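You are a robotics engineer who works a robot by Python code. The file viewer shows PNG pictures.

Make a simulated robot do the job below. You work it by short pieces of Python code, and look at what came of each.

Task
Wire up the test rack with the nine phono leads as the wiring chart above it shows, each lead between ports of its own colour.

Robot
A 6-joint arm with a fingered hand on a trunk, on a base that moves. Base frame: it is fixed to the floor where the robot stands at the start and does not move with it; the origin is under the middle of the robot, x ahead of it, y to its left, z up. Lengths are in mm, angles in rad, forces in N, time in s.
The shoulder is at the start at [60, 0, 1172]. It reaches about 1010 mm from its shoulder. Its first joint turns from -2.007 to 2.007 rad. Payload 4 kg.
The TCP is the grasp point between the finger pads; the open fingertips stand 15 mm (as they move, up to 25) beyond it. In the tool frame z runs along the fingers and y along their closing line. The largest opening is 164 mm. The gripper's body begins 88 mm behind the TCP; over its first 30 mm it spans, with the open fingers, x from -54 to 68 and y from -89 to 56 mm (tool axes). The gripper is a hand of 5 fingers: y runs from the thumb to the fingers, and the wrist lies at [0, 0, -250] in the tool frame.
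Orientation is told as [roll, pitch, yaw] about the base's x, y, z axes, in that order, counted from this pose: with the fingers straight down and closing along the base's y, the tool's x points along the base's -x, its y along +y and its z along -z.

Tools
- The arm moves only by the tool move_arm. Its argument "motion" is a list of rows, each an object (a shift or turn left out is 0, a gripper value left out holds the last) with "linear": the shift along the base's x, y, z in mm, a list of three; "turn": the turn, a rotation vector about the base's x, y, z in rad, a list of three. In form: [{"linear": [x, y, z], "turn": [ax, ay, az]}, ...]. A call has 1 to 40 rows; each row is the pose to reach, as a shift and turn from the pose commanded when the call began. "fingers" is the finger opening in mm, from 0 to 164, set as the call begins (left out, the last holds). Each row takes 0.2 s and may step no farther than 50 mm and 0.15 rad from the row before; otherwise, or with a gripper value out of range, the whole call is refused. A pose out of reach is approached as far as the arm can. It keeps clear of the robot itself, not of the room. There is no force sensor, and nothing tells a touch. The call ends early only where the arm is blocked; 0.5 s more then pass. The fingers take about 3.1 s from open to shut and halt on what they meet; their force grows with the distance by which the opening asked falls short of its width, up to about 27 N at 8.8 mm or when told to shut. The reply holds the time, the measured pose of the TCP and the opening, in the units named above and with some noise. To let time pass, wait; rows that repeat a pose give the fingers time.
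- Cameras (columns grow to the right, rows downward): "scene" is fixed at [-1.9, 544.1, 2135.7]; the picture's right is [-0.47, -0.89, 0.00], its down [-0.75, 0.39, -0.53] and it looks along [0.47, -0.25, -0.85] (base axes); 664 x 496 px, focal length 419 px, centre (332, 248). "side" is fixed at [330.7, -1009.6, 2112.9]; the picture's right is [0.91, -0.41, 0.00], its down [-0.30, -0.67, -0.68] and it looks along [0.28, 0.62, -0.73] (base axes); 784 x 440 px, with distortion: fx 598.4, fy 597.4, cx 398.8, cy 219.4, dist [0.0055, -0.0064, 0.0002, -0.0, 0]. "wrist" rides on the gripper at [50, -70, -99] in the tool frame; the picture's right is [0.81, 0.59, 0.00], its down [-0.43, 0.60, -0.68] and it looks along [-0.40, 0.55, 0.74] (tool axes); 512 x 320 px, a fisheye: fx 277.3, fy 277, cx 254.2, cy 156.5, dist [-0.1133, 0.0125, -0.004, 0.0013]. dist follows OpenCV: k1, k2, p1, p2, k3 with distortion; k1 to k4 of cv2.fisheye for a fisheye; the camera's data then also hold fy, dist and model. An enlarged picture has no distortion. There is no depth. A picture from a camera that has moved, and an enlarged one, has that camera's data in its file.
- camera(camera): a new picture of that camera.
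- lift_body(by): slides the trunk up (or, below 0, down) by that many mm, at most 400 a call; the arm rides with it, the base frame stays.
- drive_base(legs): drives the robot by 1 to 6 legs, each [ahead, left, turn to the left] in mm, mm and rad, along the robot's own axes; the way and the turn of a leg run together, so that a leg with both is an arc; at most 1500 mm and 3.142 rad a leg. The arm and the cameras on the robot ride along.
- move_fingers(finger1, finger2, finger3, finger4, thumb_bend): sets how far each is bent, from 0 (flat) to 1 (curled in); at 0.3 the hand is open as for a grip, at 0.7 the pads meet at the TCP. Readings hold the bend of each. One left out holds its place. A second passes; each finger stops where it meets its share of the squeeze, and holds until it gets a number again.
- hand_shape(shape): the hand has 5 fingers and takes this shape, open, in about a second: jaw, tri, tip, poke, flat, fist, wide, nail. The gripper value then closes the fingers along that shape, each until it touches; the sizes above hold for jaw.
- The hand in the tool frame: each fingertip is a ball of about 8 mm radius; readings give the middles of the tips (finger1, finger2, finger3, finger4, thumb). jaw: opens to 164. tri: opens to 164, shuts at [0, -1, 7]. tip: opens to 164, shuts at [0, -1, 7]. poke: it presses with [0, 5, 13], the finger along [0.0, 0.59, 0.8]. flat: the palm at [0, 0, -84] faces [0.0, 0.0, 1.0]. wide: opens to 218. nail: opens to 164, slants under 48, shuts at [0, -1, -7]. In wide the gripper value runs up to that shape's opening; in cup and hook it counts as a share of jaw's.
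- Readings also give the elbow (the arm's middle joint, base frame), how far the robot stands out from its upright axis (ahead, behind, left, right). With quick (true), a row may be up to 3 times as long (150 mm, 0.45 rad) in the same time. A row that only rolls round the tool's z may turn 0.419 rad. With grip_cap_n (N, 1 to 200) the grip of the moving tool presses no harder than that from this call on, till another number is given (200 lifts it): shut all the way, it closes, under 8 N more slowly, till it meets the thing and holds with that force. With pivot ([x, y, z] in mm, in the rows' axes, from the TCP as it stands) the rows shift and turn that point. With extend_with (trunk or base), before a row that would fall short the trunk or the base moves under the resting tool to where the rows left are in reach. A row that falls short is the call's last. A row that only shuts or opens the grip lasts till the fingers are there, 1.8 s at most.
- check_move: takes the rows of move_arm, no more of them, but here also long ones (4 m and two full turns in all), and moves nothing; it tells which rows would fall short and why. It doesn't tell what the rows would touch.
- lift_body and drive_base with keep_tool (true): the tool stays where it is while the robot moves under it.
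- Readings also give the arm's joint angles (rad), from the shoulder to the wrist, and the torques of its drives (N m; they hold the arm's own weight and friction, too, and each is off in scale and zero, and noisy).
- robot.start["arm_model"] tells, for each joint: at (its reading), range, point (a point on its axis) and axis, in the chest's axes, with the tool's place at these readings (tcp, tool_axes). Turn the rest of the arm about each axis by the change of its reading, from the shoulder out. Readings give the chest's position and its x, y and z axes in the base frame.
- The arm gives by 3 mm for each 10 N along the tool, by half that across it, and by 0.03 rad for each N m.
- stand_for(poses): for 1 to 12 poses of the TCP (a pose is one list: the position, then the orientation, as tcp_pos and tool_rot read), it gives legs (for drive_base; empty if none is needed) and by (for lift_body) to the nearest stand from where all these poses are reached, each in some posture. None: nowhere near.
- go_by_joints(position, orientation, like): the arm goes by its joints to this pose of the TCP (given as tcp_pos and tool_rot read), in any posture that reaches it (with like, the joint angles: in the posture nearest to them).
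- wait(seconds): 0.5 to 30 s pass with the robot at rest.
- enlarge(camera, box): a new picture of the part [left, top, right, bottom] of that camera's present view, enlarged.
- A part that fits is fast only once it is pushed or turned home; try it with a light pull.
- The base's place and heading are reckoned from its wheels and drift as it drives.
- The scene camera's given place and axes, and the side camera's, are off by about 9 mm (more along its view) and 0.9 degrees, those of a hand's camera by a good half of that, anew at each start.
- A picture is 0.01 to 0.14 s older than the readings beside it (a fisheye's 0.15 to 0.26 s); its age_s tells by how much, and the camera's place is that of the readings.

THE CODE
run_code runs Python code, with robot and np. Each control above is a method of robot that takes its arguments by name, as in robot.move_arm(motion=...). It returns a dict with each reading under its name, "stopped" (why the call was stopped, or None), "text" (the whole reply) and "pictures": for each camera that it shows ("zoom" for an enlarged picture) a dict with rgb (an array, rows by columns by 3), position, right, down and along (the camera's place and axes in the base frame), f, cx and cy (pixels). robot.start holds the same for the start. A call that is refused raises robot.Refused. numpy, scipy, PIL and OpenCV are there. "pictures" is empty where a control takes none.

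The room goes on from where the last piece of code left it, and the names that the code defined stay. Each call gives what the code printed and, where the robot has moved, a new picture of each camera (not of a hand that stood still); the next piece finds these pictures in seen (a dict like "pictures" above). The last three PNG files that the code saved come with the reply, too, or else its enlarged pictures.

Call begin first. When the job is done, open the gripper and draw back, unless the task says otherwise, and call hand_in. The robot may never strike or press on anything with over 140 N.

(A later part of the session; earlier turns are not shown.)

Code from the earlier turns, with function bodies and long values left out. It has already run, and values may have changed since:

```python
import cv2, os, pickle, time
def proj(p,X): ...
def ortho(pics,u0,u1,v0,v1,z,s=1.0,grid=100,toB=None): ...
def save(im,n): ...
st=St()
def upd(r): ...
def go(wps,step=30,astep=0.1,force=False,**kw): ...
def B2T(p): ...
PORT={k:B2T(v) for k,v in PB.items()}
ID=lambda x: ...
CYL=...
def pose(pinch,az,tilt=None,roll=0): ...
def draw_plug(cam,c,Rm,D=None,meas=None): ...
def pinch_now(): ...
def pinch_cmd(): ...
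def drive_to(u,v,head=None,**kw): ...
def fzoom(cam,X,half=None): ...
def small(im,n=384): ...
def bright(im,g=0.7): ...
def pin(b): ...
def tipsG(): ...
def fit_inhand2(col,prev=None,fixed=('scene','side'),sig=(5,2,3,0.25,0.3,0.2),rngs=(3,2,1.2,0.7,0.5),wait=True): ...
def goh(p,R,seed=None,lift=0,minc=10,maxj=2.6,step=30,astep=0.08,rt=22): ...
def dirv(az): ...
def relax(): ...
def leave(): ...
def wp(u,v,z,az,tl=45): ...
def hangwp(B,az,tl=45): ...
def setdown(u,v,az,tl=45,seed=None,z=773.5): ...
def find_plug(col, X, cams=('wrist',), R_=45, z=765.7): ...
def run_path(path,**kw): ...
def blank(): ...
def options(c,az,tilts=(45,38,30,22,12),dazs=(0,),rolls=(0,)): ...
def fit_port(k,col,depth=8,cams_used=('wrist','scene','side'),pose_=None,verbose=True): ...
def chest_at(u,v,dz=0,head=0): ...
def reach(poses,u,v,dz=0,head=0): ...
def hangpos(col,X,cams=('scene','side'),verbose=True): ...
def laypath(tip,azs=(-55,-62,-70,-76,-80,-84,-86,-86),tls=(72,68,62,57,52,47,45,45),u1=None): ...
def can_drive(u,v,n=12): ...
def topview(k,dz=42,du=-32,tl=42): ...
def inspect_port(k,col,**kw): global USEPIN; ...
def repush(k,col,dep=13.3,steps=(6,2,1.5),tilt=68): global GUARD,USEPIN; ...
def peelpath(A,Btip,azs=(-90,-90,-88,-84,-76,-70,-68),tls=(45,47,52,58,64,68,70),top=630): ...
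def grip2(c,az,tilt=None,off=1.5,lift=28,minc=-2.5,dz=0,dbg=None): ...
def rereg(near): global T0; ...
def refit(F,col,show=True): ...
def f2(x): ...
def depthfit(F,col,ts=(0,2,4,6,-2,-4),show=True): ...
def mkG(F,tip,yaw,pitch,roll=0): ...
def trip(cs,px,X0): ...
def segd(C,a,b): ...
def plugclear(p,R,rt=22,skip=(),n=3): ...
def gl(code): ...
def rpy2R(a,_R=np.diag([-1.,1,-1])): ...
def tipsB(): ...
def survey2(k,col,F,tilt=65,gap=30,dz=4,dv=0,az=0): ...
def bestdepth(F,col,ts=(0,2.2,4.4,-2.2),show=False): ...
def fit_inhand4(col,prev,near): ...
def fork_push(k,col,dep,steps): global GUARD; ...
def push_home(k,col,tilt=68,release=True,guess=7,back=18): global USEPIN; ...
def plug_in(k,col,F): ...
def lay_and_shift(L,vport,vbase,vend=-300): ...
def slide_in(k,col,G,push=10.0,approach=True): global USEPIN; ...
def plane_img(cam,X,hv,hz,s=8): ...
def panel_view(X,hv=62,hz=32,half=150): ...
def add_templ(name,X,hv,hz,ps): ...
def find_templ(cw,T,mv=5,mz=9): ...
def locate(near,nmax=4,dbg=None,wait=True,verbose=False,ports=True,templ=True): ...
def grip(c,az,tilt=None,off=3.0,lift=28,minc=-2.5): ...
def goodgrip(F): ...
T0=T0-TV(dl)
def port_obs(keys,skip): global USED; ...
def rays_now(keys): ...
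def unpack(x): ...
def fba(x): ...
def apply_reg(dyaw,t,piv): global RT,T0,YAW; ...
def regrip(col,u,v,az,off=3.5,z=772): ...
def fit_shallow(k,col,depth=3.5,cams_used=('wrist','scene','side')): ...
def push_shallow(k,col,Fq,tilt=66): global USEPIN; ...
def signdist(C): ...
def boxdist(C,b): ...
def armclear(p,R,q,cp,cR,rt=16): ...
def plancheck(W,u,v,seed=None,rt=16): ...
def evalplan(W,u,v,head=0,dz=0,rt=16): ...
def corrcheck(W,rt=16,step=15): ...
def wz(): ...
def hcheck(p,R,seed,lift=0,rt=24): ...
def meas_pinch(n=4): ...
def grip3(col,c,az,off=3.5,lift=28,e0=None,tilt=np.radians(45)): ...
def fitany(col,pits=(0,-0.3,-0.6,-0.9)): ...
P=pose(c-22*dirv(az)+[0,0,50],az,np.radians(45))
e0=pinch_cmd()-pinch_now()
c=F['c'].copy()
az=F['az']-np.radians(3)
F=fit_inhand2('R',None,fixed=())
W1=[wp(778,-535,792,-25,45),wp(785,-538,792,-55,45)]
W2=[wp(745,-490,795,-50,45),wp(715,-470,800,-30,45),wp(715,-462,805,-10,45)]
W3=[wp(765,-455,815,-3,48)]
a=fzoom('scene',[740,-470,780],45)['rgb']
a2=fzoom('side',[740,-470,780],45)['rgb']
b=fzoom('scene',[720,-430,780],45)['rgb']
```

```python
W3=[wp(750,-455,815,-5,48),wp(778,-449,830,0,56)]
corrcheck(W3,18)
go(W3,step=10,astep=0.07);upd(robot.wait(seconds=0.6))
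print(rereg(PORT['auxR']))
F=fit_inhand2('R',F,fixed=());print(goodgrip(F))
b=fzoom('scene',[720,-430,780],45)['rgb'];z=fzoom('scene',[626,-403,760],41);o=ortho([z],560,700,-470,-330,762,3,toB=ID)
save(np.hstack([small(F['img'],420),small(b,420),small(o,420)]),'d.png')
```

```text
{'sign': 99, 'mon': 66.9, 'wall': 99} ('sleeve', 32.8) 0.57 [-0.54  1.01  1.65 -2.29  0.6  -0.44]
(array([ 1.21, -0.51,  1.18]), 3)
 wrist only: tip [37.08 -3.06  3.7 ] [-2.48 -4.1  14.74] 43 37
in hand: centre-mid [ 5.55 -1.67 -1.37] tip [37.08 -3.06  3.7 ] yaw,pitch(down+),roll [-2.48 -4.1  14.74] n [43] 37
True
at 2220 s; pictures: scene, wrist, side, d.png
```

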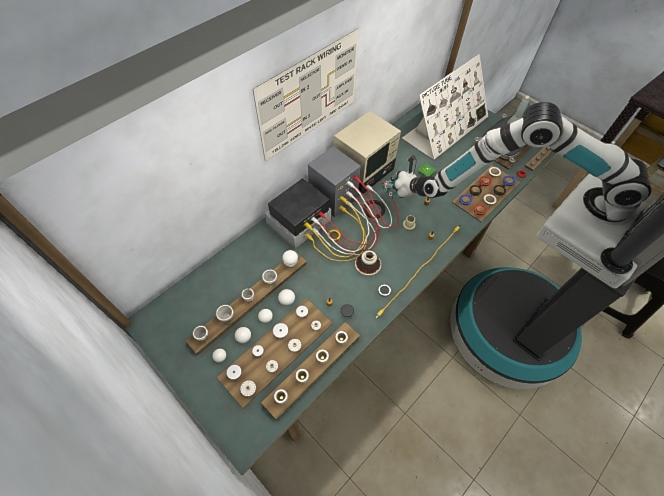

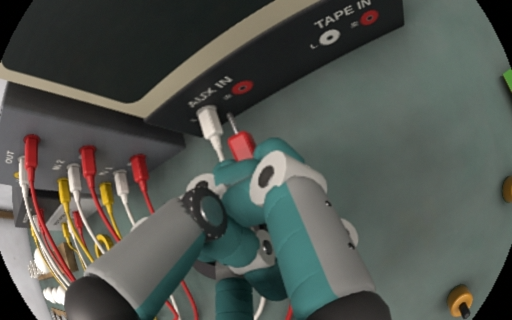

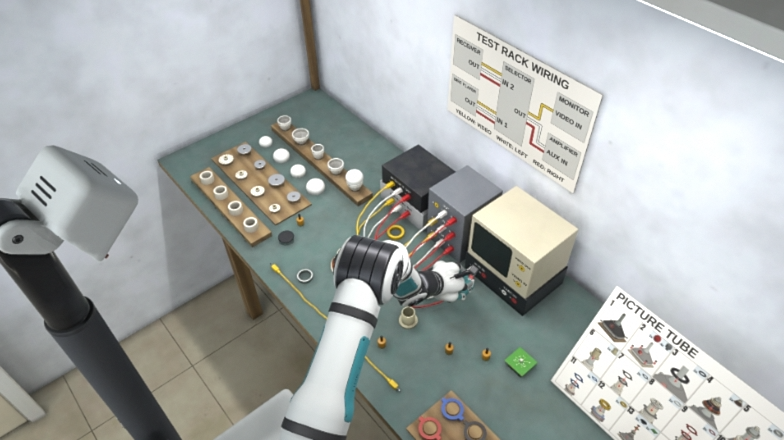

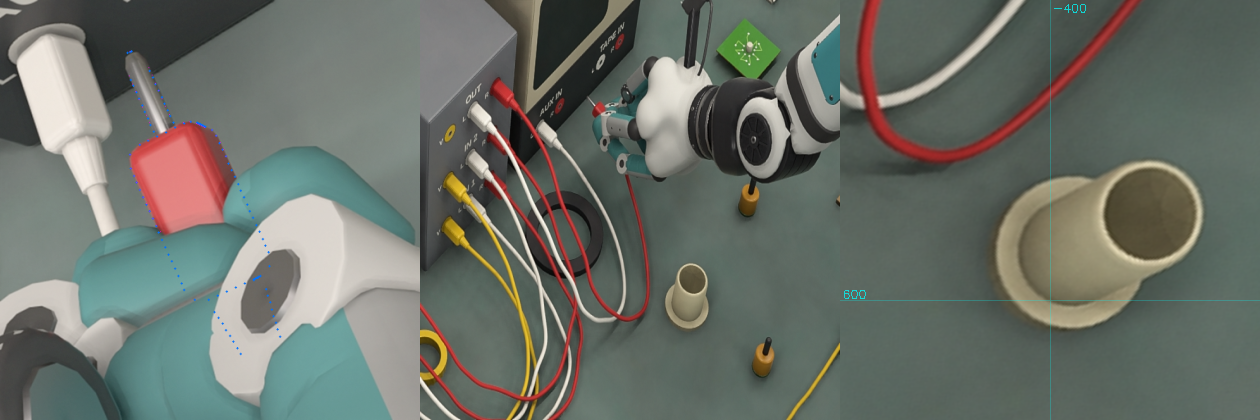

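```python
CYL['sleeve']=(616,-405,17,808);CYL['sleeveB']=(616,-405,26,766)
F=survey2('auxR','R',F,gap=24,dz=14,dv=-5);save(F['img'],'d.png')
```

```text
ports 3 drift [ 0.33  0.27 -0.29] | centre-mid [ 6.29 -0.27 -4.77] tip [37.87 -1.2  -0.17] ypr [-1.42 -3.06  9.86] n [43, 37, 35] 74
    0 [37.83 -1.18 -0.22] [-1.45 -3.09  9.76] 72 [43, 38, 35]
    2.2 [37.72 -0.26 -2.19] [1.19 2.14 8.35] 75 [41, 39, 33]
    4.4 [37.29 -2.68  3.02] [-2.95 -5.93 13.16] 56 [43, 6, 35]
    -2.2 [37.83 -1.17 -0.17] [-1.39 -3.18  9.65] 75 [43, 38, 35]
best: tip [37.72 -0.26 -2.19] ypr [1.19 2.14 8.35] 75 [41, 39, 33]
at 2221 s; pictures: scene, wrist, side, d.png
```

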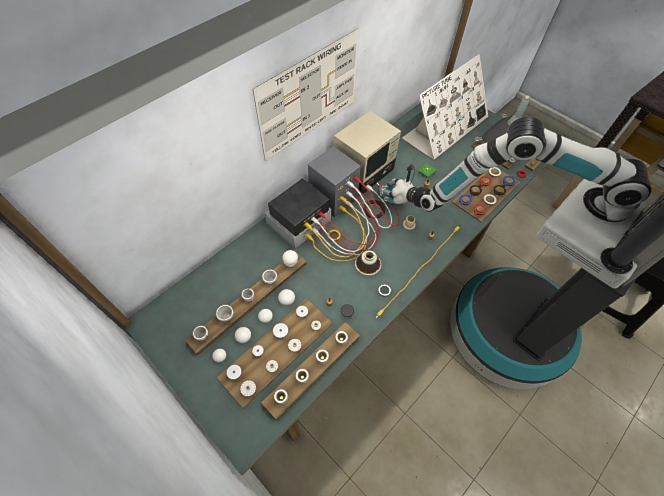

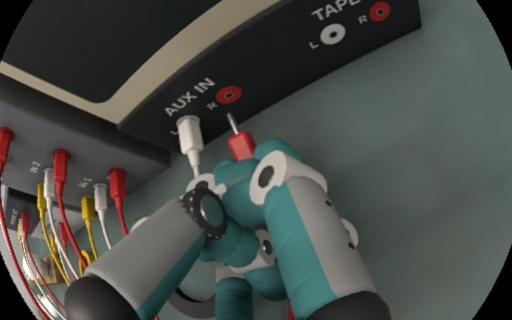

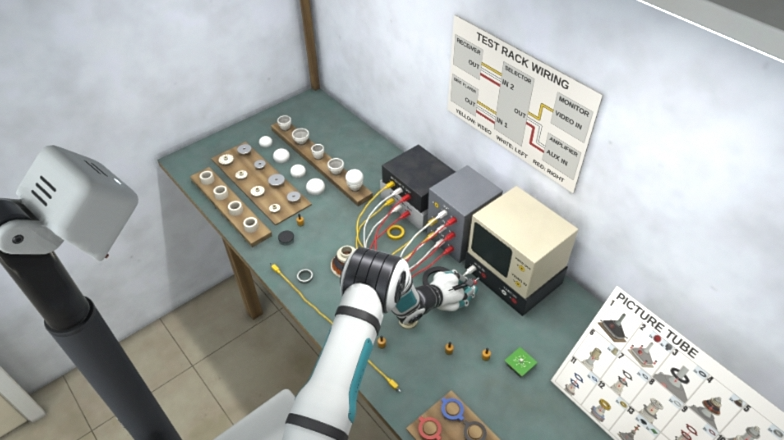

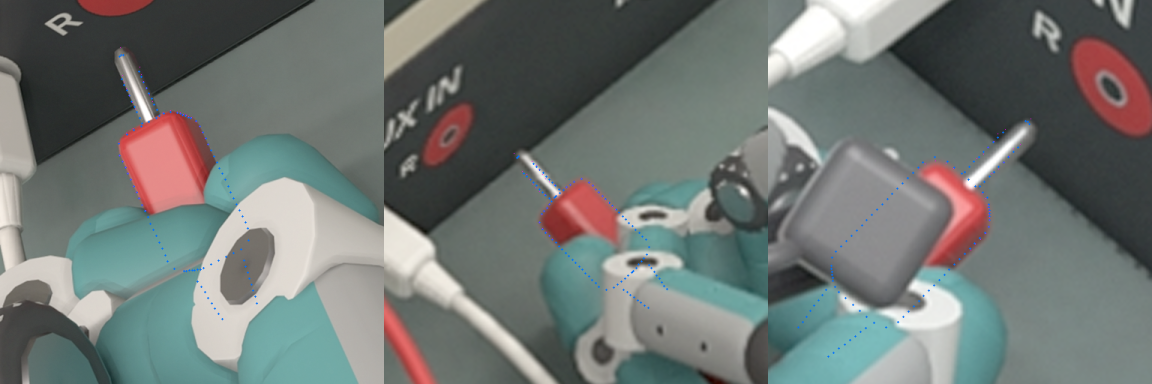

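```python
def cmp_tips(F,cands,half=70):
    rows=[]
    for tip,yaw,pit in cands:
        G=mkG(F,tip,yaw,pit,6);row=[]
        for c_ in G['cams']:
            im=bright(draw_plug(c_,G['c'],G['R']));u=proj(c_,F['c']+F['R']@[17,0,0])[0].astype(int);h=half*im.shape[0]//384
            im=cv2.copyMakeBorder(im,h,h,h,h,cv2.BORDER_CONSTANT)[u[1]:u[1]+2*h,u[0]:u[0]+2*h];row.append(cv2.resize(im,(320,320),interpolation=cv2.INTER_CUBIC))
        rows.append(np.hstack(row))
    return np.vstack(rows)
save(cmp_tips(F,[([37.83,-1.18,-0.22],-1.45,-3.1),([37.8,-0.7,-1.2],-0.2,-0.5),([37.72,-0.26,-2.19],1.2,2.1)]),'d.png')
```

```text
at 2221 s; pictures: d.png
```

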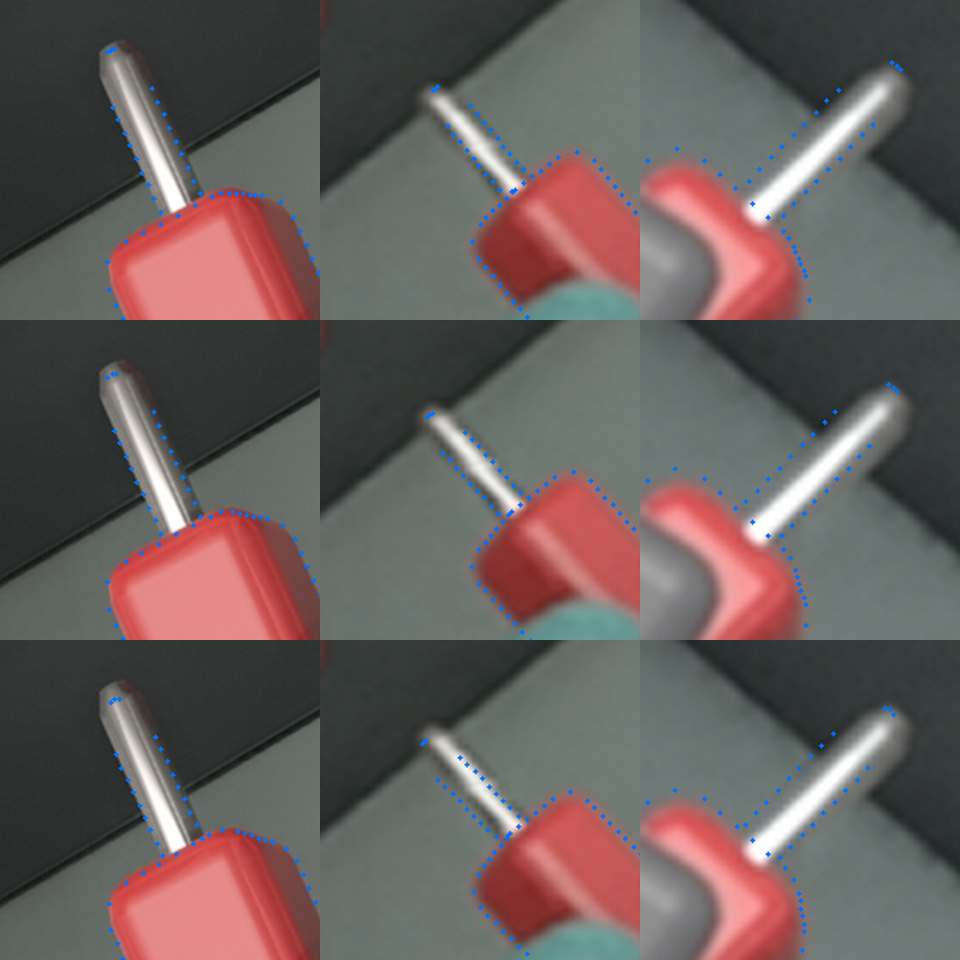

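```python
G=mkG(F,[37.85,-0.9,-0.75],-0.8,-1.7,6)
Fq=plug_in('auxR','R',G)
```

```text
servo ports 3 err [-0.81  0.03 -0.27]
tip shift in picture [-0.22 -0.21 -0.16] 38
auxR depth 7.5 ypr [-1.  0.  9.] 24 / 25
hand-model tip [ 7.85 -0.1   1.05] [-10.5  -9.8   8.9  11.2 -12.7   9. ]
auxR depth 7.4 ypr [ 0. -1.  9.] 50 / 54
auxR depth 9.2 ypr [1. 0. 4.] 41 / 42
  pushed 8 fork [-37.03   0.41  -2.01] [ -9.5 -13.8   7.    9.9 -12.6   6.5] j1,j6 [3.77 2.4 ]
auxR depth 14.1 ypr [-1. -0. -1.] 33 / 35
  pushed 11 fork [-32.51  -1.    -0.29] [-12.2 -13.6   5.1   7.8 -10.7   3.5] j1,j6 [3.48 2.9 ]
auxR depth 13.9 ypr [ 1. -0. -1.] 53 / 57
HOME auxR
at 2245 s; pictures: scene, wrist, side, d.png
```

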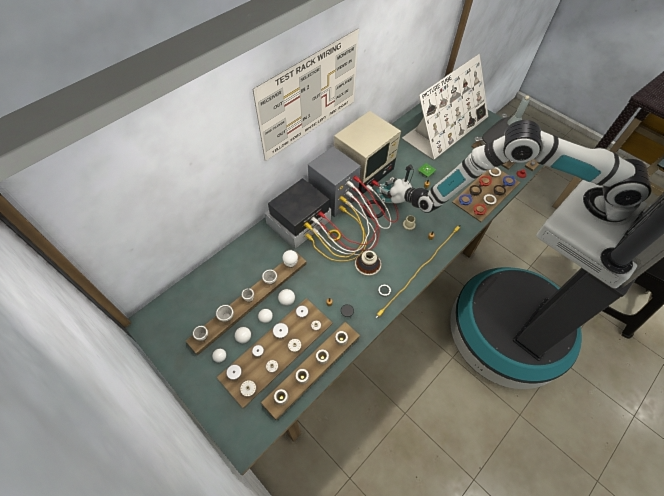

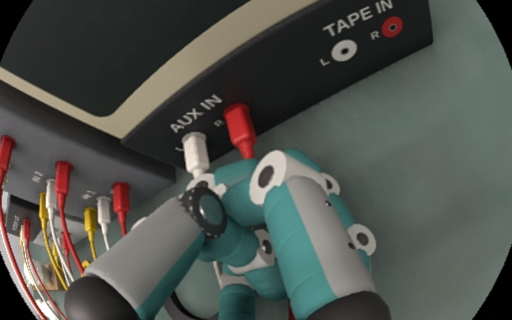

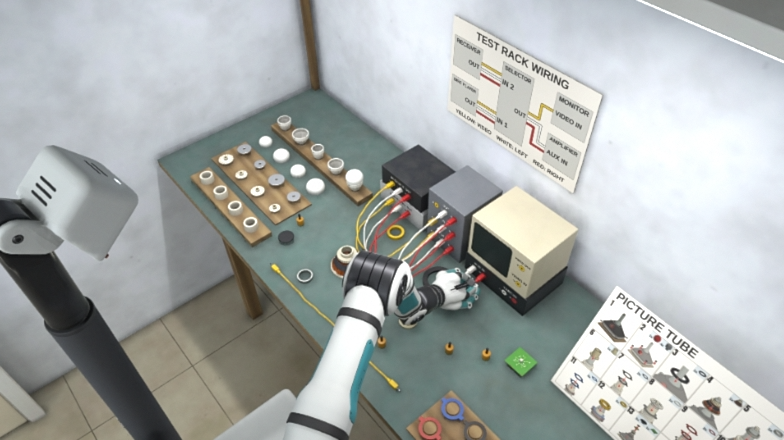

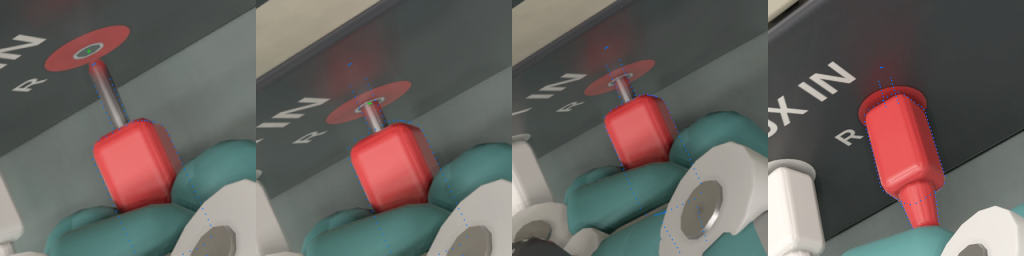

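```python
leave();go([wp(700,-470,960,-10,50)],step=25)
A=np.array([465.,-523,765.7]);az=np.radians(-88)
Wp=[pose(A-22*dirv(az)+[0,0,50],az,np.radians(45)),pose(A+[0,0,4.9]-3.5*dirv(az),az,np.radians(45))]+peelpath(A,(441,-3))
for bu,bv in [(-60,-300),(-120,-300),(-120,-200),(-120,-100),(-160,-200),(-160,-300),(-120,-400),(-180,-100)]:
    for r_ in evalplan(Wp,bu,bv):
        if r_['q0'][3]<0: print((bu,bv),{k:r_[k] for k in ('q0','q1','m','e','s6','jump')})
blank()
```

```text
(-60, -300) {'q0': array([ 0.06,  0.84,  1.96, -1.34,  0.81, -0.48]), 'q1': array([-0.92,  0.43,  1.19, -1.14,  2.05, -1.32]), 'm': -0.64, 'e': 0.0, 's6': 0.78, 'jump': 0.31}
(-120, -300) {'q0': array([ 0.06,  0.92,  1.76, -1.22,  0.85, -0.64]), 'q1': array([-0.85,  0.57,  0.99, -1.19,  2.01, -1.42]), 'm': -0.59, 'e': 0.0, 's6': 0.82, 'jump': 0.29}
(-120, -200) {'q0': array([ 0.24,  0.94,  1.7 , -1.33,  0.77, -0.71]), 'q1': array([-0.73,  0.32,  1.34, -1.17,  1.85, -1.36]), 'm': -0.44, 'e': 0.0, 's6': 0.75, 'jump': 0.27}
(-120, -100) {'q0': array([ 0.42,  1.  ,  1.57, -1.38,  0.7 , -0.85]), 'q1': array([-0.58,  0.14,  1.58, -1.19,  1.69, -1.37]), 'm': -0.28, 'e': 0.0, 's6': 0.68, 'jump': 0.26}
(-160, -200) {'q0': array([ 0.23,  1.01,  1.55, -1.24,  0.8 , -0.83]), 'q1': array([-0.68,  0.42,  1.2 , -1.19,  1.83, -1.41]), 'm': -0.41, 'e': 0.0, 's6': 0.78, 'jump': 0.26}
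(-160, -300) {'q0': array([ 0.05,  0.98,  1.61, -1.15,  0.88, -0.74]), 'q1': array([-0.8 ,  0.69,  0.79, -1.23,  1.99, -1.51]), 'm': -0.58, 'e': 0.0, 's6': 0.85, 'jump': 0.27}
(-120, -400) {'q0': array([-0.14,  0.93,  1.74, -1.07,  0.93, -0.6 ]), 'q1': array([-0.95,  1.03,  0.21, -1.38,  2.16, -1.74]), 'm': -0.75, 'e': 0.046, 's6': 0.89, 'jump': 0.41}
(-180, -100) {'q0': array([ 0.38,  1.11,  1.33, -1.22,  0.76, -1.03]), 'q1': array([-0.52,  0.29,  1.38, -1.21,  1.65, -1.43]), 'm': -0.24, 'e': 0.0, 's6': 0.74, 'jump': 0.23}
at 2248 s; pictures: scene, wrist, side, d.png
```

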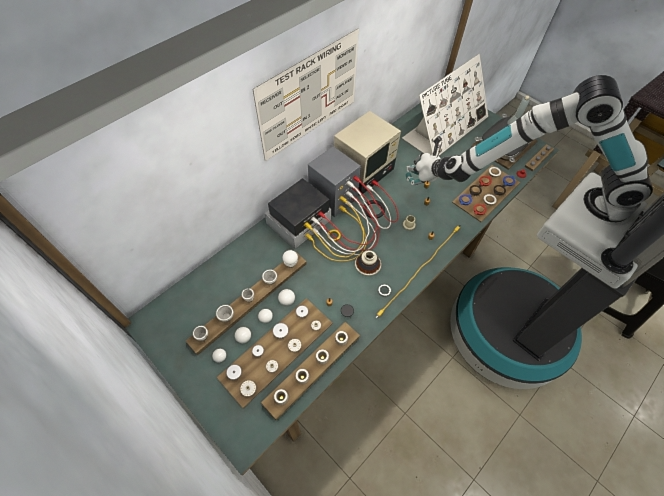

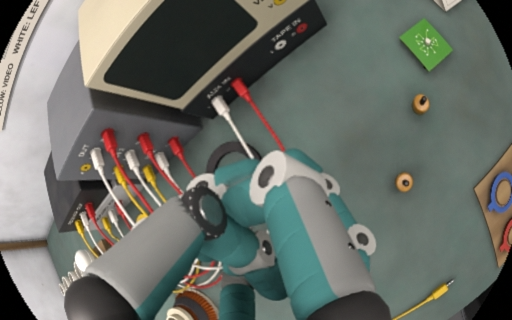

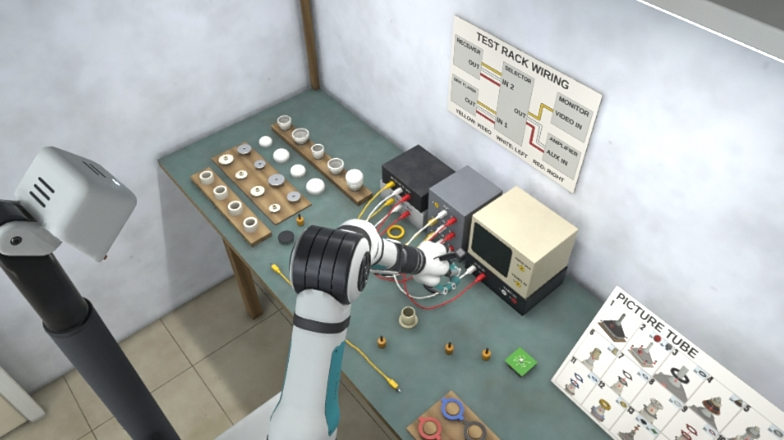

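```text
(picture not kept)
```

```python
for azs in ((-88,-84,-72,-56,-40,-28,-22),(-88,-80,-62,-45,-30,-18,-12)):
  Wp=[pose(A-22*dirv(az)+[0,0,50],az,np.radians(45)),pose(A+[0,0,4.9]-3.5*dirv(az),az,np.radians(45))]+peelpath(A,(441,-3),azs=azs,tls=(45,47,52,57,62,65,68))
  for bu,bv in [(-140,-300),(-140,-200),(-140,-120),(-190,-200),(-190,-300),(-240,-200)]:
    for r_ in evalplan(Wp,bu,bv):
        if r_['q0'][3]<0: print(azs[-1],(bu,bv),{k:r_[k] for k in ('q0','q1','m','e','s6','jump')})
a=robot.camera(camera='scene')['pictures']['scene']['rgb'];save(cv2.resize(a,None,fx=1.5,fy=1.5),'d.png')
```

```text
-22 (-140, -300) {'q0': array([ 0.05,  0.95,  1.68, -1.18,  0.86, -0.69]), 'q1': array([-0.83,  0.03,  1.68, -1.21,  1.18, -1.57]), 'm': 0.15, 'e': 0.0, 's6': 0.83, 'jump': 0.22}
-22 (-140, -200) {'q0': array([ 0.24,  0.98,  1.63, -1.29,  0.79, -0.77]), 'q1': array([-0.66, -0.16,  1.88, -1.21,  1.02, -1.62]), 'm': 0.16, 'e': 0.0, 's6': 0.76, 'jump': 0.25}
-22 (-140, -120) {'q0': array([ 0.37,  1.02,  1.53, -1.32,  0.73, -0.87]), 'q1': array([-0.47, -0.28,  1.99, -1.18,  0.85, -1.72]), 'm': 0.03, 'e': 0.0, 's6': 0.71, 'jump': 0.29}
-22 (-190, -200) {'q0': array([ 0.22,  1.07,  1.42, -1.17,  0.83, -0.91]), 'q1': array([-0.58, -0.04,  1.77, -1.21,  0.95, -1.66]), 'm': 0.27, 'e': 0.0, 's6': 0.81, 'jump': 0.25}
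-22 (-190, -300) {'q0': array([ 0.05,  1.04,  1.48, -1.1 ,  0.91, -0.82]), 'q1': array([-0.76,  0.13,  1.57, -1.21,  1.12, -1.61]), 'm': 0.19, 'e': 0.0, 's6': 0.88, 'jump': 0.22}
-22 (-240, -200) {'q0': array([ 0.2 ,  1.18,  1.19, -1.07,  0.9 , -1.06]), 'q1': array([-0.53,  0.08,  1.63, -1.19,  0.9 , -1.7 ]), 'm': 0.37, 'e': 0.0, 's6': 0.88, 'jump': 0.24}
-12 (-140, -300) {'q0': array([ 0.05,  0.95,  1.68, -1.18,  0.86, -0.69]), 'q1': array([-0.79, -0.07,  1.79, -1.21,  0.98, -1.64]), 'm': 0.25, 'e': 0.0, 's6': 0.83, 'jump': 0.26}
-12 (-140, -200) {'q0': array([ 0.24,  0.98,  1.63, -1.29,  0.79, -0.77]), 'q1': array([-0.59, -0.25,  1.97, -1.18,  0.8 , -1.74]), 'm': 0.07, 'e': 0.0, 's6': 0.76, 'jump': 0.3}
-12 (-140, -120) {'q0': array([ 0.37,  1.02,  1.53, -1.32,  0.73, -0.87]), 'q1': array([-0.38, -0.36,  2.06, -1.08,  0.62, -1.9 ]), 'm': -0.04, 'e': 0.0, 's6': 0.62, 'jump': 0.38}
-12 (-190, -200) {'q0': array([ 0.22,  1.07,  1.42, -1.17,  0.83, -0.91]), 'q1': array([-0.52, -0.13,  1.85, -1.17,  0.73, -1.77]), 'm': 0.19, 'e': 0.0, 's6': 0.73, 'jump': 0.3}
-12 (-190, -300) {'q0': array([ 0.05,  1.04,  1.48, -1.1 ,  0.91, -0.82]), 'q1': array([-0.71,  0.03,  1.68, -1.2 ,  0.91, -1.68]), 'm': 0.35, 'e': 0.0, 's6': 0.88, 'jump': 0.25}
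-12 (-240, -200) {'q0': array([ 0.2 ,  1.18,  1.19, -1.07,  0.9 , -1.06]), 'q1': array([-0.46, -0.  ,  1.72, -1.14,  0.69, -1.81]), 'm': 0.31, 'e': 0.0, 's6': 0.69, 'jump': 0.3}
at 2248 s; pictures: d.png
```

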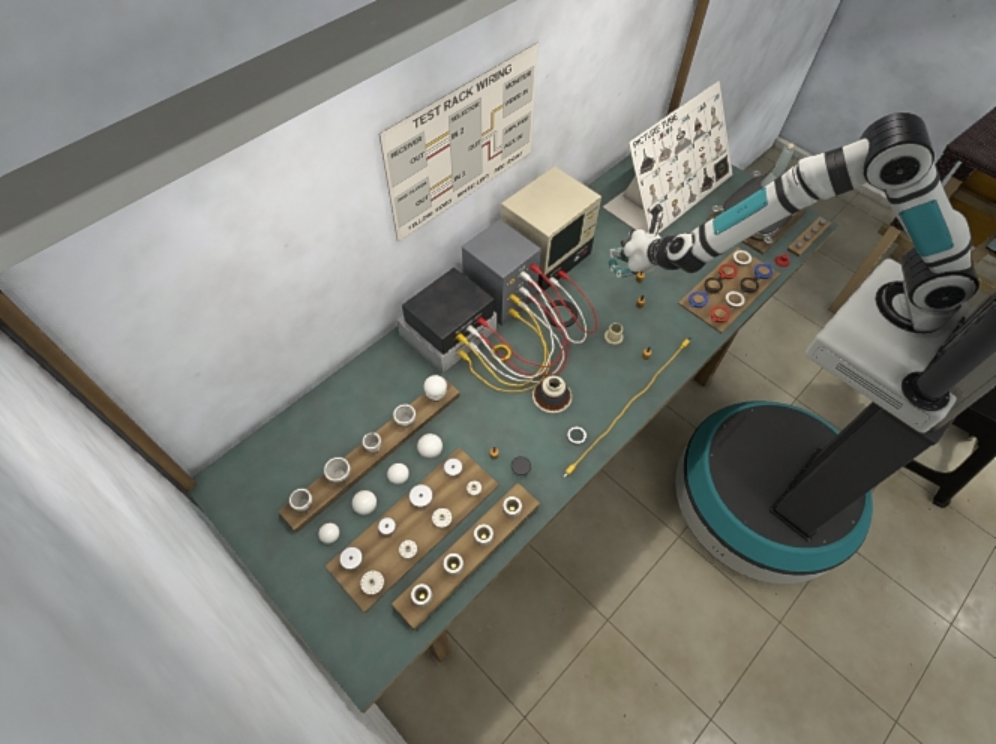

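```python
go([wp(680,-520,1000,-15,48)],step=25)
drive_to(-140,-280)
az=np.radians(-88);P=pose(A-22*dirv(az)+[0,0,110],az,np.radians(45));sd=[0.05,0.85,0,1.7,-1.2,0.86,-0.7]
print(pinch_cmd());assert hcheck(*P,sd)>15
goh(*P,seed=sd);upd(robot.wait(seconds=0.7))
F=find_plug('Y',A[:2],cams=('wrist',),R_=35);c=F['c'].copy();c[2]=765.7;az=F['az'];options(c,az,(45,));save(F['img'],'d.png');print(st.q)
```

```text
base [-136.45 -285.32    1.19] -0.017
[ 498.37  -88.09 1000.57]
{'sign': 99, 'mon': 99, 'wall': 99} [('pot1', 80.6), ('table', 107.9)] [ 0.07  0.82  1.74 -1.15  0.87 -0.79]
coarse 0.8 [ 464.5 -529.5  765.7] -72
plug [ 464.55 -527.14  765.88] ypr [-85.74   0.79  -2.99] [57] 49
45 0 0 [('pot1', 20.3), ('ringboard', 89.3)] [(array([ 0.12,  1.05,  1.65, -1.33,  0.79, -0.62]), 0.62)]
[ 0.07  0.81  0.    1.76 -1.16  0.87 -0.78]
at 2258 s; pictures: scene, wrist, side, d.png
```

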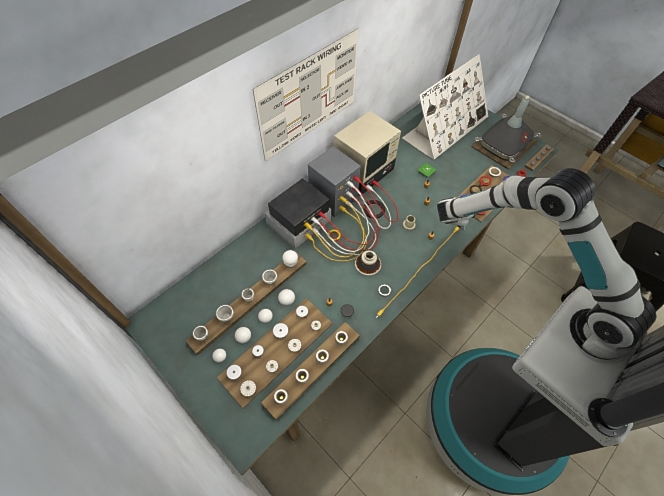

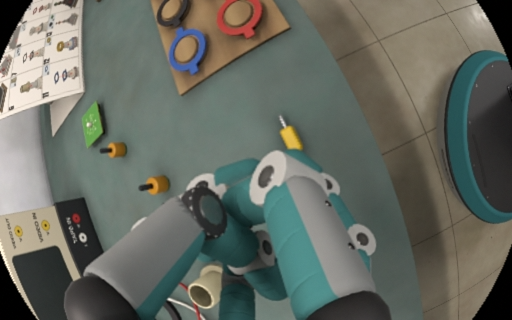

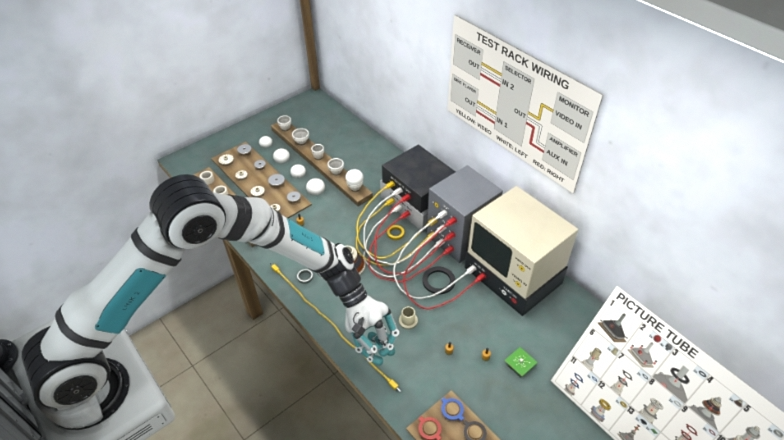

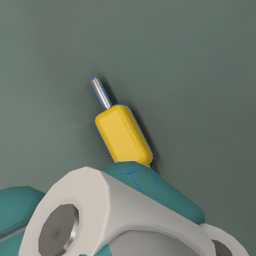

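```python
T0=T0+np.array([0,0,B2T([0,0,0])[2]-0.35]);print(B2T([0,0,0])[2])
go([pose(c-26*dirv(az)+[0,0,48],az,np.radians(45))],step=20);upd(robot.wait(seconds=0.7))
F=find_plug('Y',c[:2],cams=('wrist',),R_=20);e0=pinch_cmd()-pinch_now();assert F['good']>42
c=F['c'].copy();c[2]=765.7;az=F['az'];im0=F['img']
grip3('Y',c,az,e0=e0,lift=22)
F=fit_inhand2('Y',None,fixed=());print(goodgrip(F))
a=fzoom('side',pinch_cmd(),36)['rgb'];save(np.hstack([small(im0,400),small(F['img'],400),small(a,400)]),'d.png')
```

```text
0.35
coarse 0.8 [ 464.55 -528.14  765.7 ] -72
plug [ 464.24 -526.33  765.87] ypr [-86.     0.84  -2.18] [63] 59
offsets [[-0.5, 0.8, 0.5], [1.7, -0.2, -1.3], [-1.3, 0.6, -0.2], [-1.2, 1.8, 0.1]]
tips [-13.  -13.    8.3  12.8 -13.2   8.2] -> [-13.  -13.    8.3  12.8 -13.2   8.2] gap 25.8
 wrist only: tip [32.31 -4.77  2.35] [-5.25 -3.85  9.91] 36 36
in hand: centre-mid [ 3.07 -2.55 -1.59] tip [32.31 -4.77  2.35] yaw,pitch(down+),roll [-5.25 -3.85  9.91] n [36] 36
True
at 2272 s; pictures: scene, wrist, side, d.png
```

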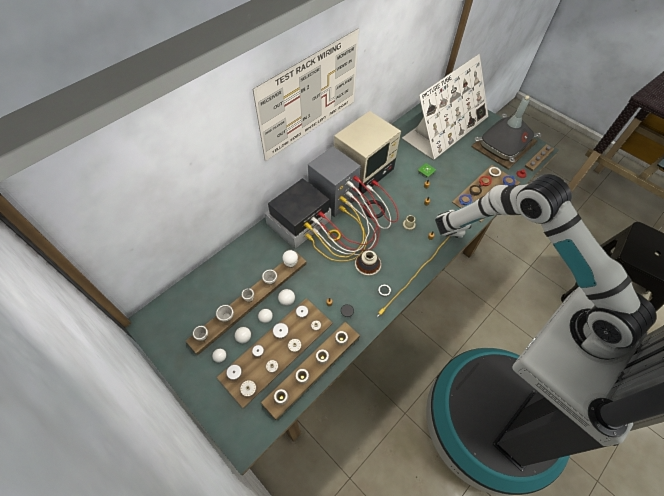

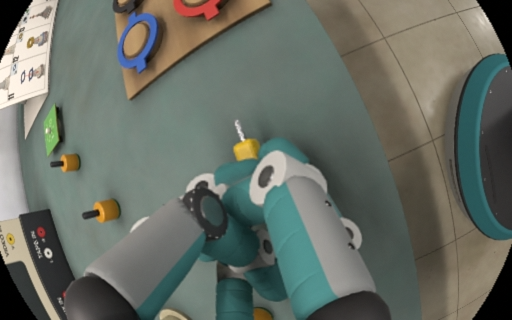

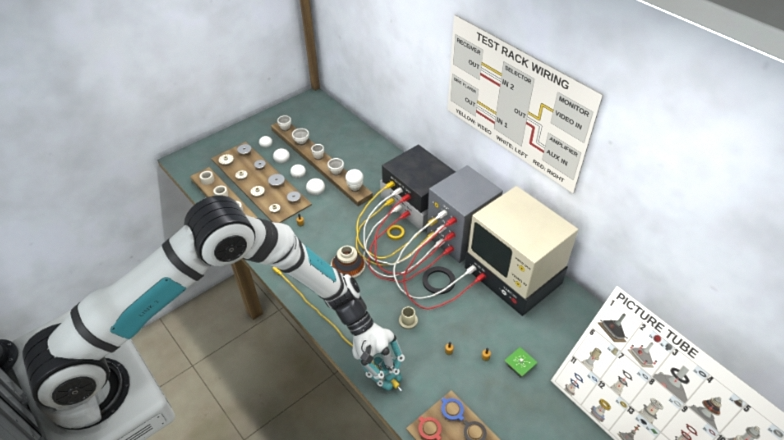

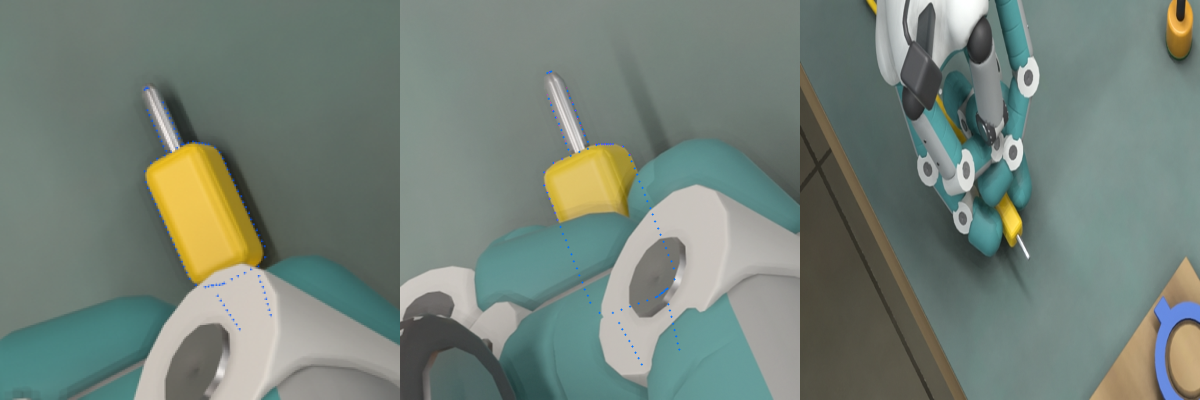

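```python
Wp=peelpath(c,(441,-3),azs=(-86,-84,-72,-55,-38,-25,-17),tls=(47,52,57,62,66,68,70))
corrcheck(Wp,18)
go(Wp[:3],step=16);upd(robot.wait(seconds=0.5));G1=fitany('Y',(0,-0.3))
go(Wp[3:5],step=14);upd(robot.wait(seconds=0.5));G2=fitany('Y',(0,-0.3));print(tipsG())
save(np.hstack([small(G1['img'],400),small(G2['img'],400)]),'d.png')
```

```text
{'sign': 99, 'mon': 99, 'wall': 99} ('pot1', 31.1) 0.17 [-0.82 -0.06  1.81 -1.27  1.07 -1.56]
ypr [  0.73 -38.94   4.21] centre [ 3.57 -2.49 -4.04] 38
ypr [ -4.99 -25.37  16.22] centre [ 5.21 -2.   -0.28] 17
[-13.  -13.    8.3  12.8 -13.2   8.2]
at 2284 s; pictures: scene, wrist, side, d.png
```

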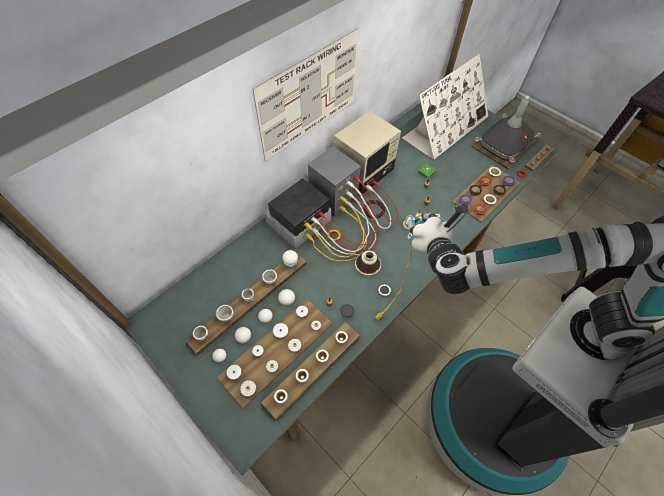

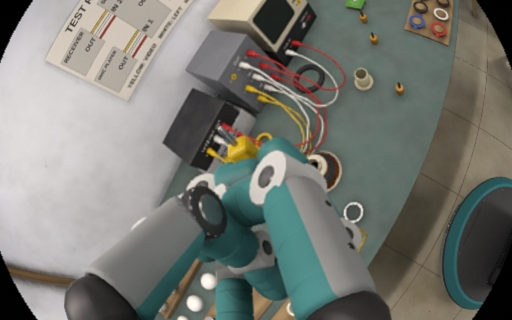

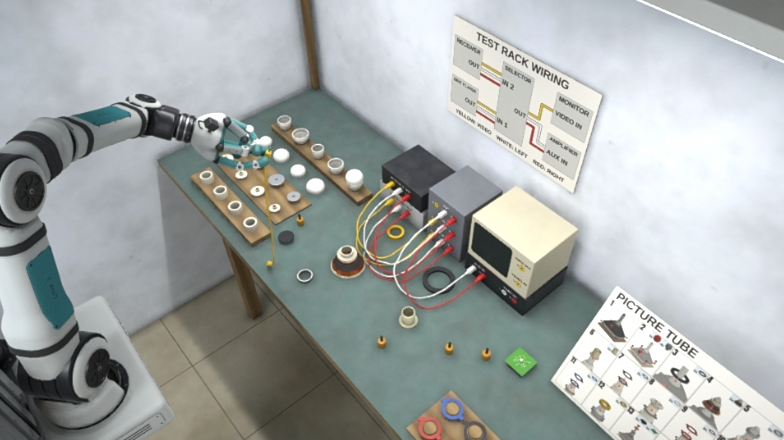

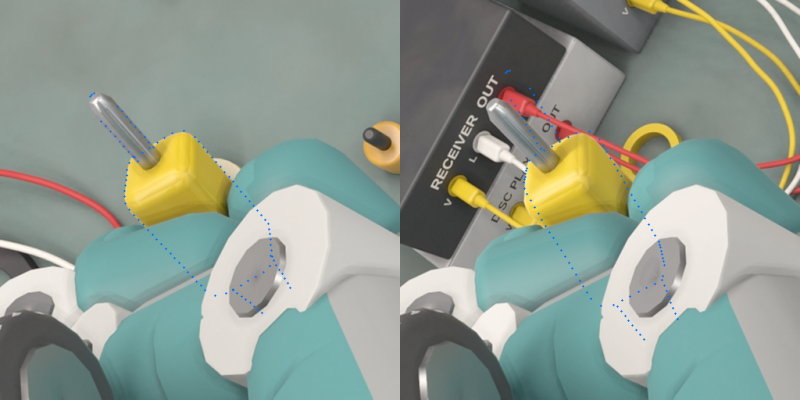

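```python
Wb=[wp(455,-235,1160,-55,58),wp(460,-345,1060,-72,48),wp(464,-425,960,-82,38),wp(467,-487,860,-86,28),wp(468,-508,800,-86,22),wp(468,-513,781,-86,22)]
corrcheck(Wb,18)
go(Wb,step=14);upd(robot.wait(seconds=0.5));G1=fitany('Y');print(tipsG(),st.r['bend'])
a=fzoom('side',pinch_cmd(),36)['rgb'];save(np.hstack([small(G1['img'],400),small(a,400)]),'d.png')
```

```text
{'sign': 99, 'mon': 99, 'wall': 99} ('pot1', 39.0) 0.18 [ 0.25  0.95  1.62 -0.73  0.56 -1.29]
ypr [ -0.05 -32.18   2.93] centre [ 4.28 -3.2  -2.22] 37
[-13.  -13.    8.3  12.8 -13.2   8.2] [0.95, 0.64, 0.64, 0.83, 1.0]
at 2295 s; pictures: scene, wrist, side, d.png
```

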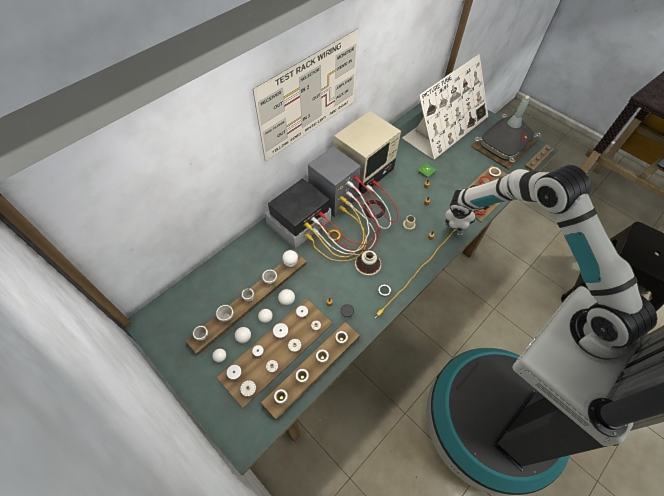

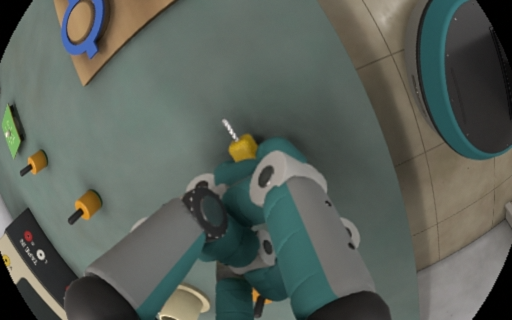

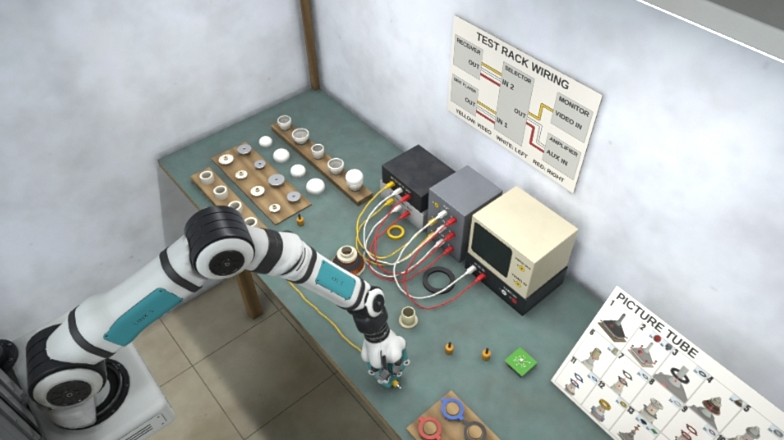

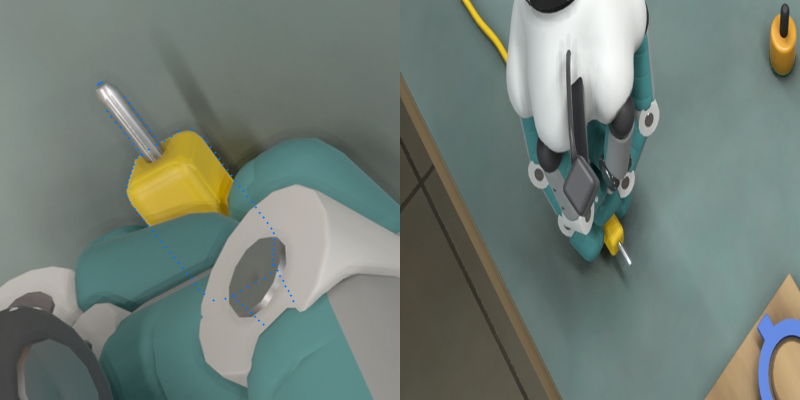

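```python
go([wp(468,-514,776,-86,22)],step=4)
ims=[]
for b_ in (0.672,0.68):
    pin(b_);upd(robot.wait(seconds=1.5));print(b_,tipsG(),st.r['bend'],st.r['gripper_width']);G1=fitany('Y');ims.append(small(G1['img'],400))
save(np.hstack(ims),'d.png')
```

```text
0.672 [-10.9 -22.2   9.1  11.2 -23.5   8.4] [0.95, 0.61, 0.61, 0.83, 1.0] 21.9
ypr [  0.46 -23.38   0.74] centre [ 4.42 -2.58 -2.33] 28
0.68 [-12.4   0.4   6.3  14.   -1.4   9.1] [0.95, 0.68, 0.7, 0.83, 1.0] 21.8
ypr [ -9.73 -34.95   0.57] centre [ 3.94  0.77 -1.72] 3
at 2301 s; pictures: scene, wrist, side, d.png
```

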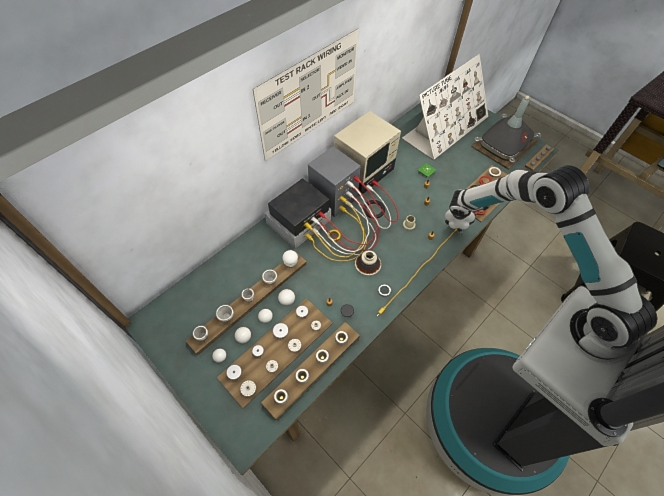

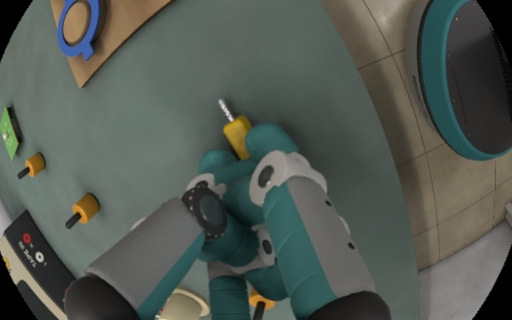

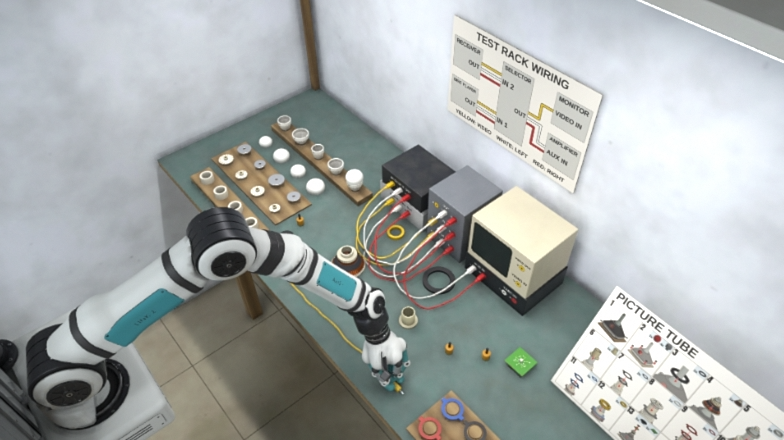

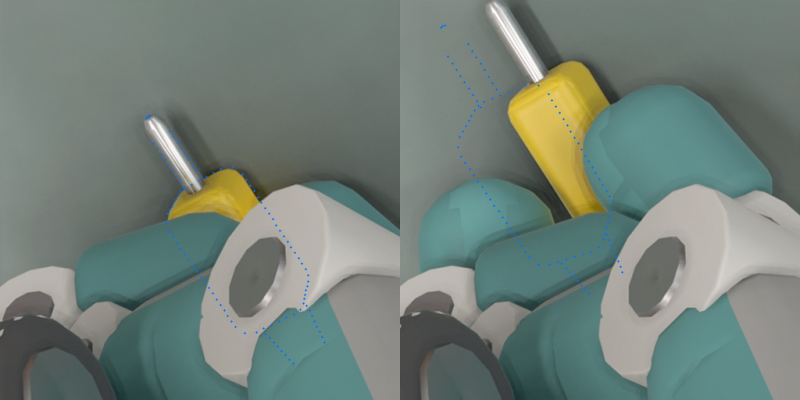

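```python
pin(0.59);upd(robot.wait(seconds=0.8));go([wp(468,-512,800,-86,24)],step=6);pin(0.605)
go([wp(467,-495,815,-86,45)],step=12);upd(robot.wait(seconds=0.7))
F=find_plug('Y',(468,-528),cams=('wrist',),R_=30);print(tipsG(),pinch_cmd()-pinch_now());save(F['img'],'d.png')
```

```text
coarse 0.98 [ 468.  -536.   765.7] -84
plug [ 467.36 -533.65  765.77] ypr [-86.4    1.73  -2.6 ] [82] 78
[-16.2 -22.9   7.4  15.5 -22.4   6.7] [ 0.    1.95 -0.93]
at 2307 s; pictures: scene, wrist, side, d.png
```

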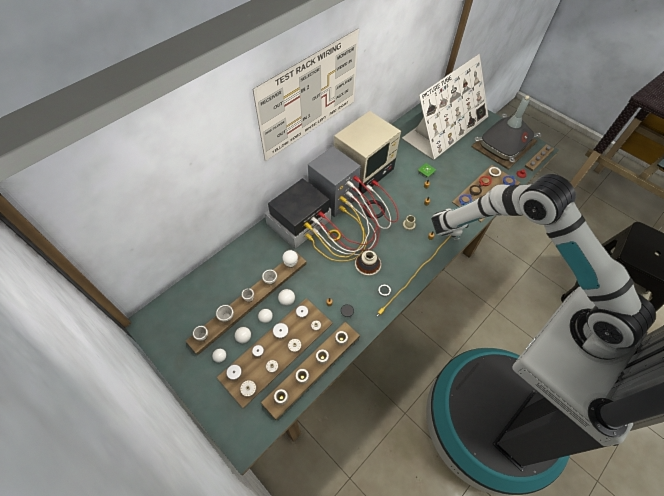

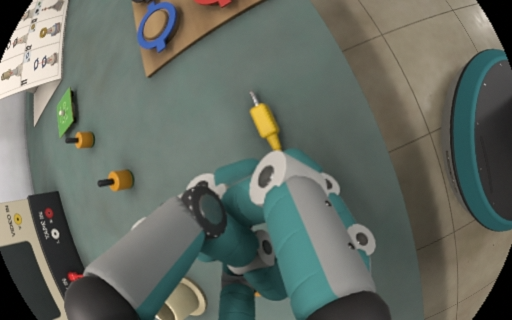

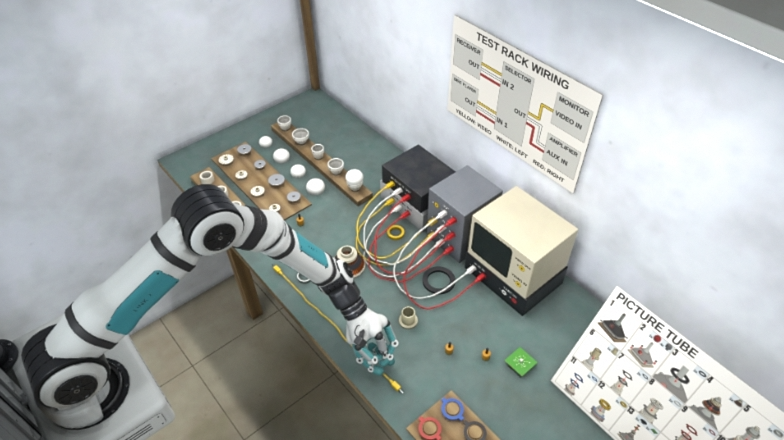

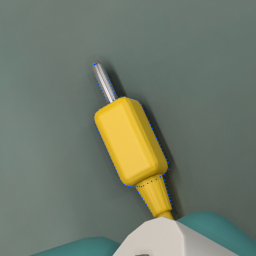

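```python
c=F['c'].copy();c[2]=765.7;az=F['az']
grip(c,az,off=4.0);print(st.r['bend'])
F=fit_inhand2('Y',None,fixed=());print(goodgrip(F));im0=F['img']
if goodgrip(F):
    Wp=peelpath(c,(441,-3),azs=(-86,-84,-72,-55,-38,-25,-17),tls=(47,52,57,62,66,68,70))
    go(Wp[:3],step=16);upd(robot.wait(seconds=0.5));G1=fitany('Y',(0,-0.3));print(tipsG())
    save(np.hstack([small(im0,400),small(G1['img'],400)]),'d.png')
else: save(small(im0,400),'d.png')
```

```text
sag [-0.19 -1.2   0.39]
tightened
tips [-14.4 -16.3   8.6  10.  -18.2   9.5] -> [-11.9 -11.7   7.1  13.3 -10.2   6.7] gap 25.2
[0.95, 0.65, 0.66, 0.83, 1.0]
 wrist only: tip [31.54 -3.03  7.35] [ 1.22 -7.54  7.66] 35 35
in hand: centre-mid [ 1.8  -2.87 -0.69] tip [31.54 -3.03  7.35] yaw,pitch(down+),roll [ 1.22 -7.54  7.66] n [35] 35
True
ypr [  1.27 -14.3    6.29] centre [ 2.1  -3.1  -0.77] 34
[-11.9 -11.7   7.1  13.3 -10.2   6.7]
at 2326 s; pictures: scene, wrist, side, d.png
```

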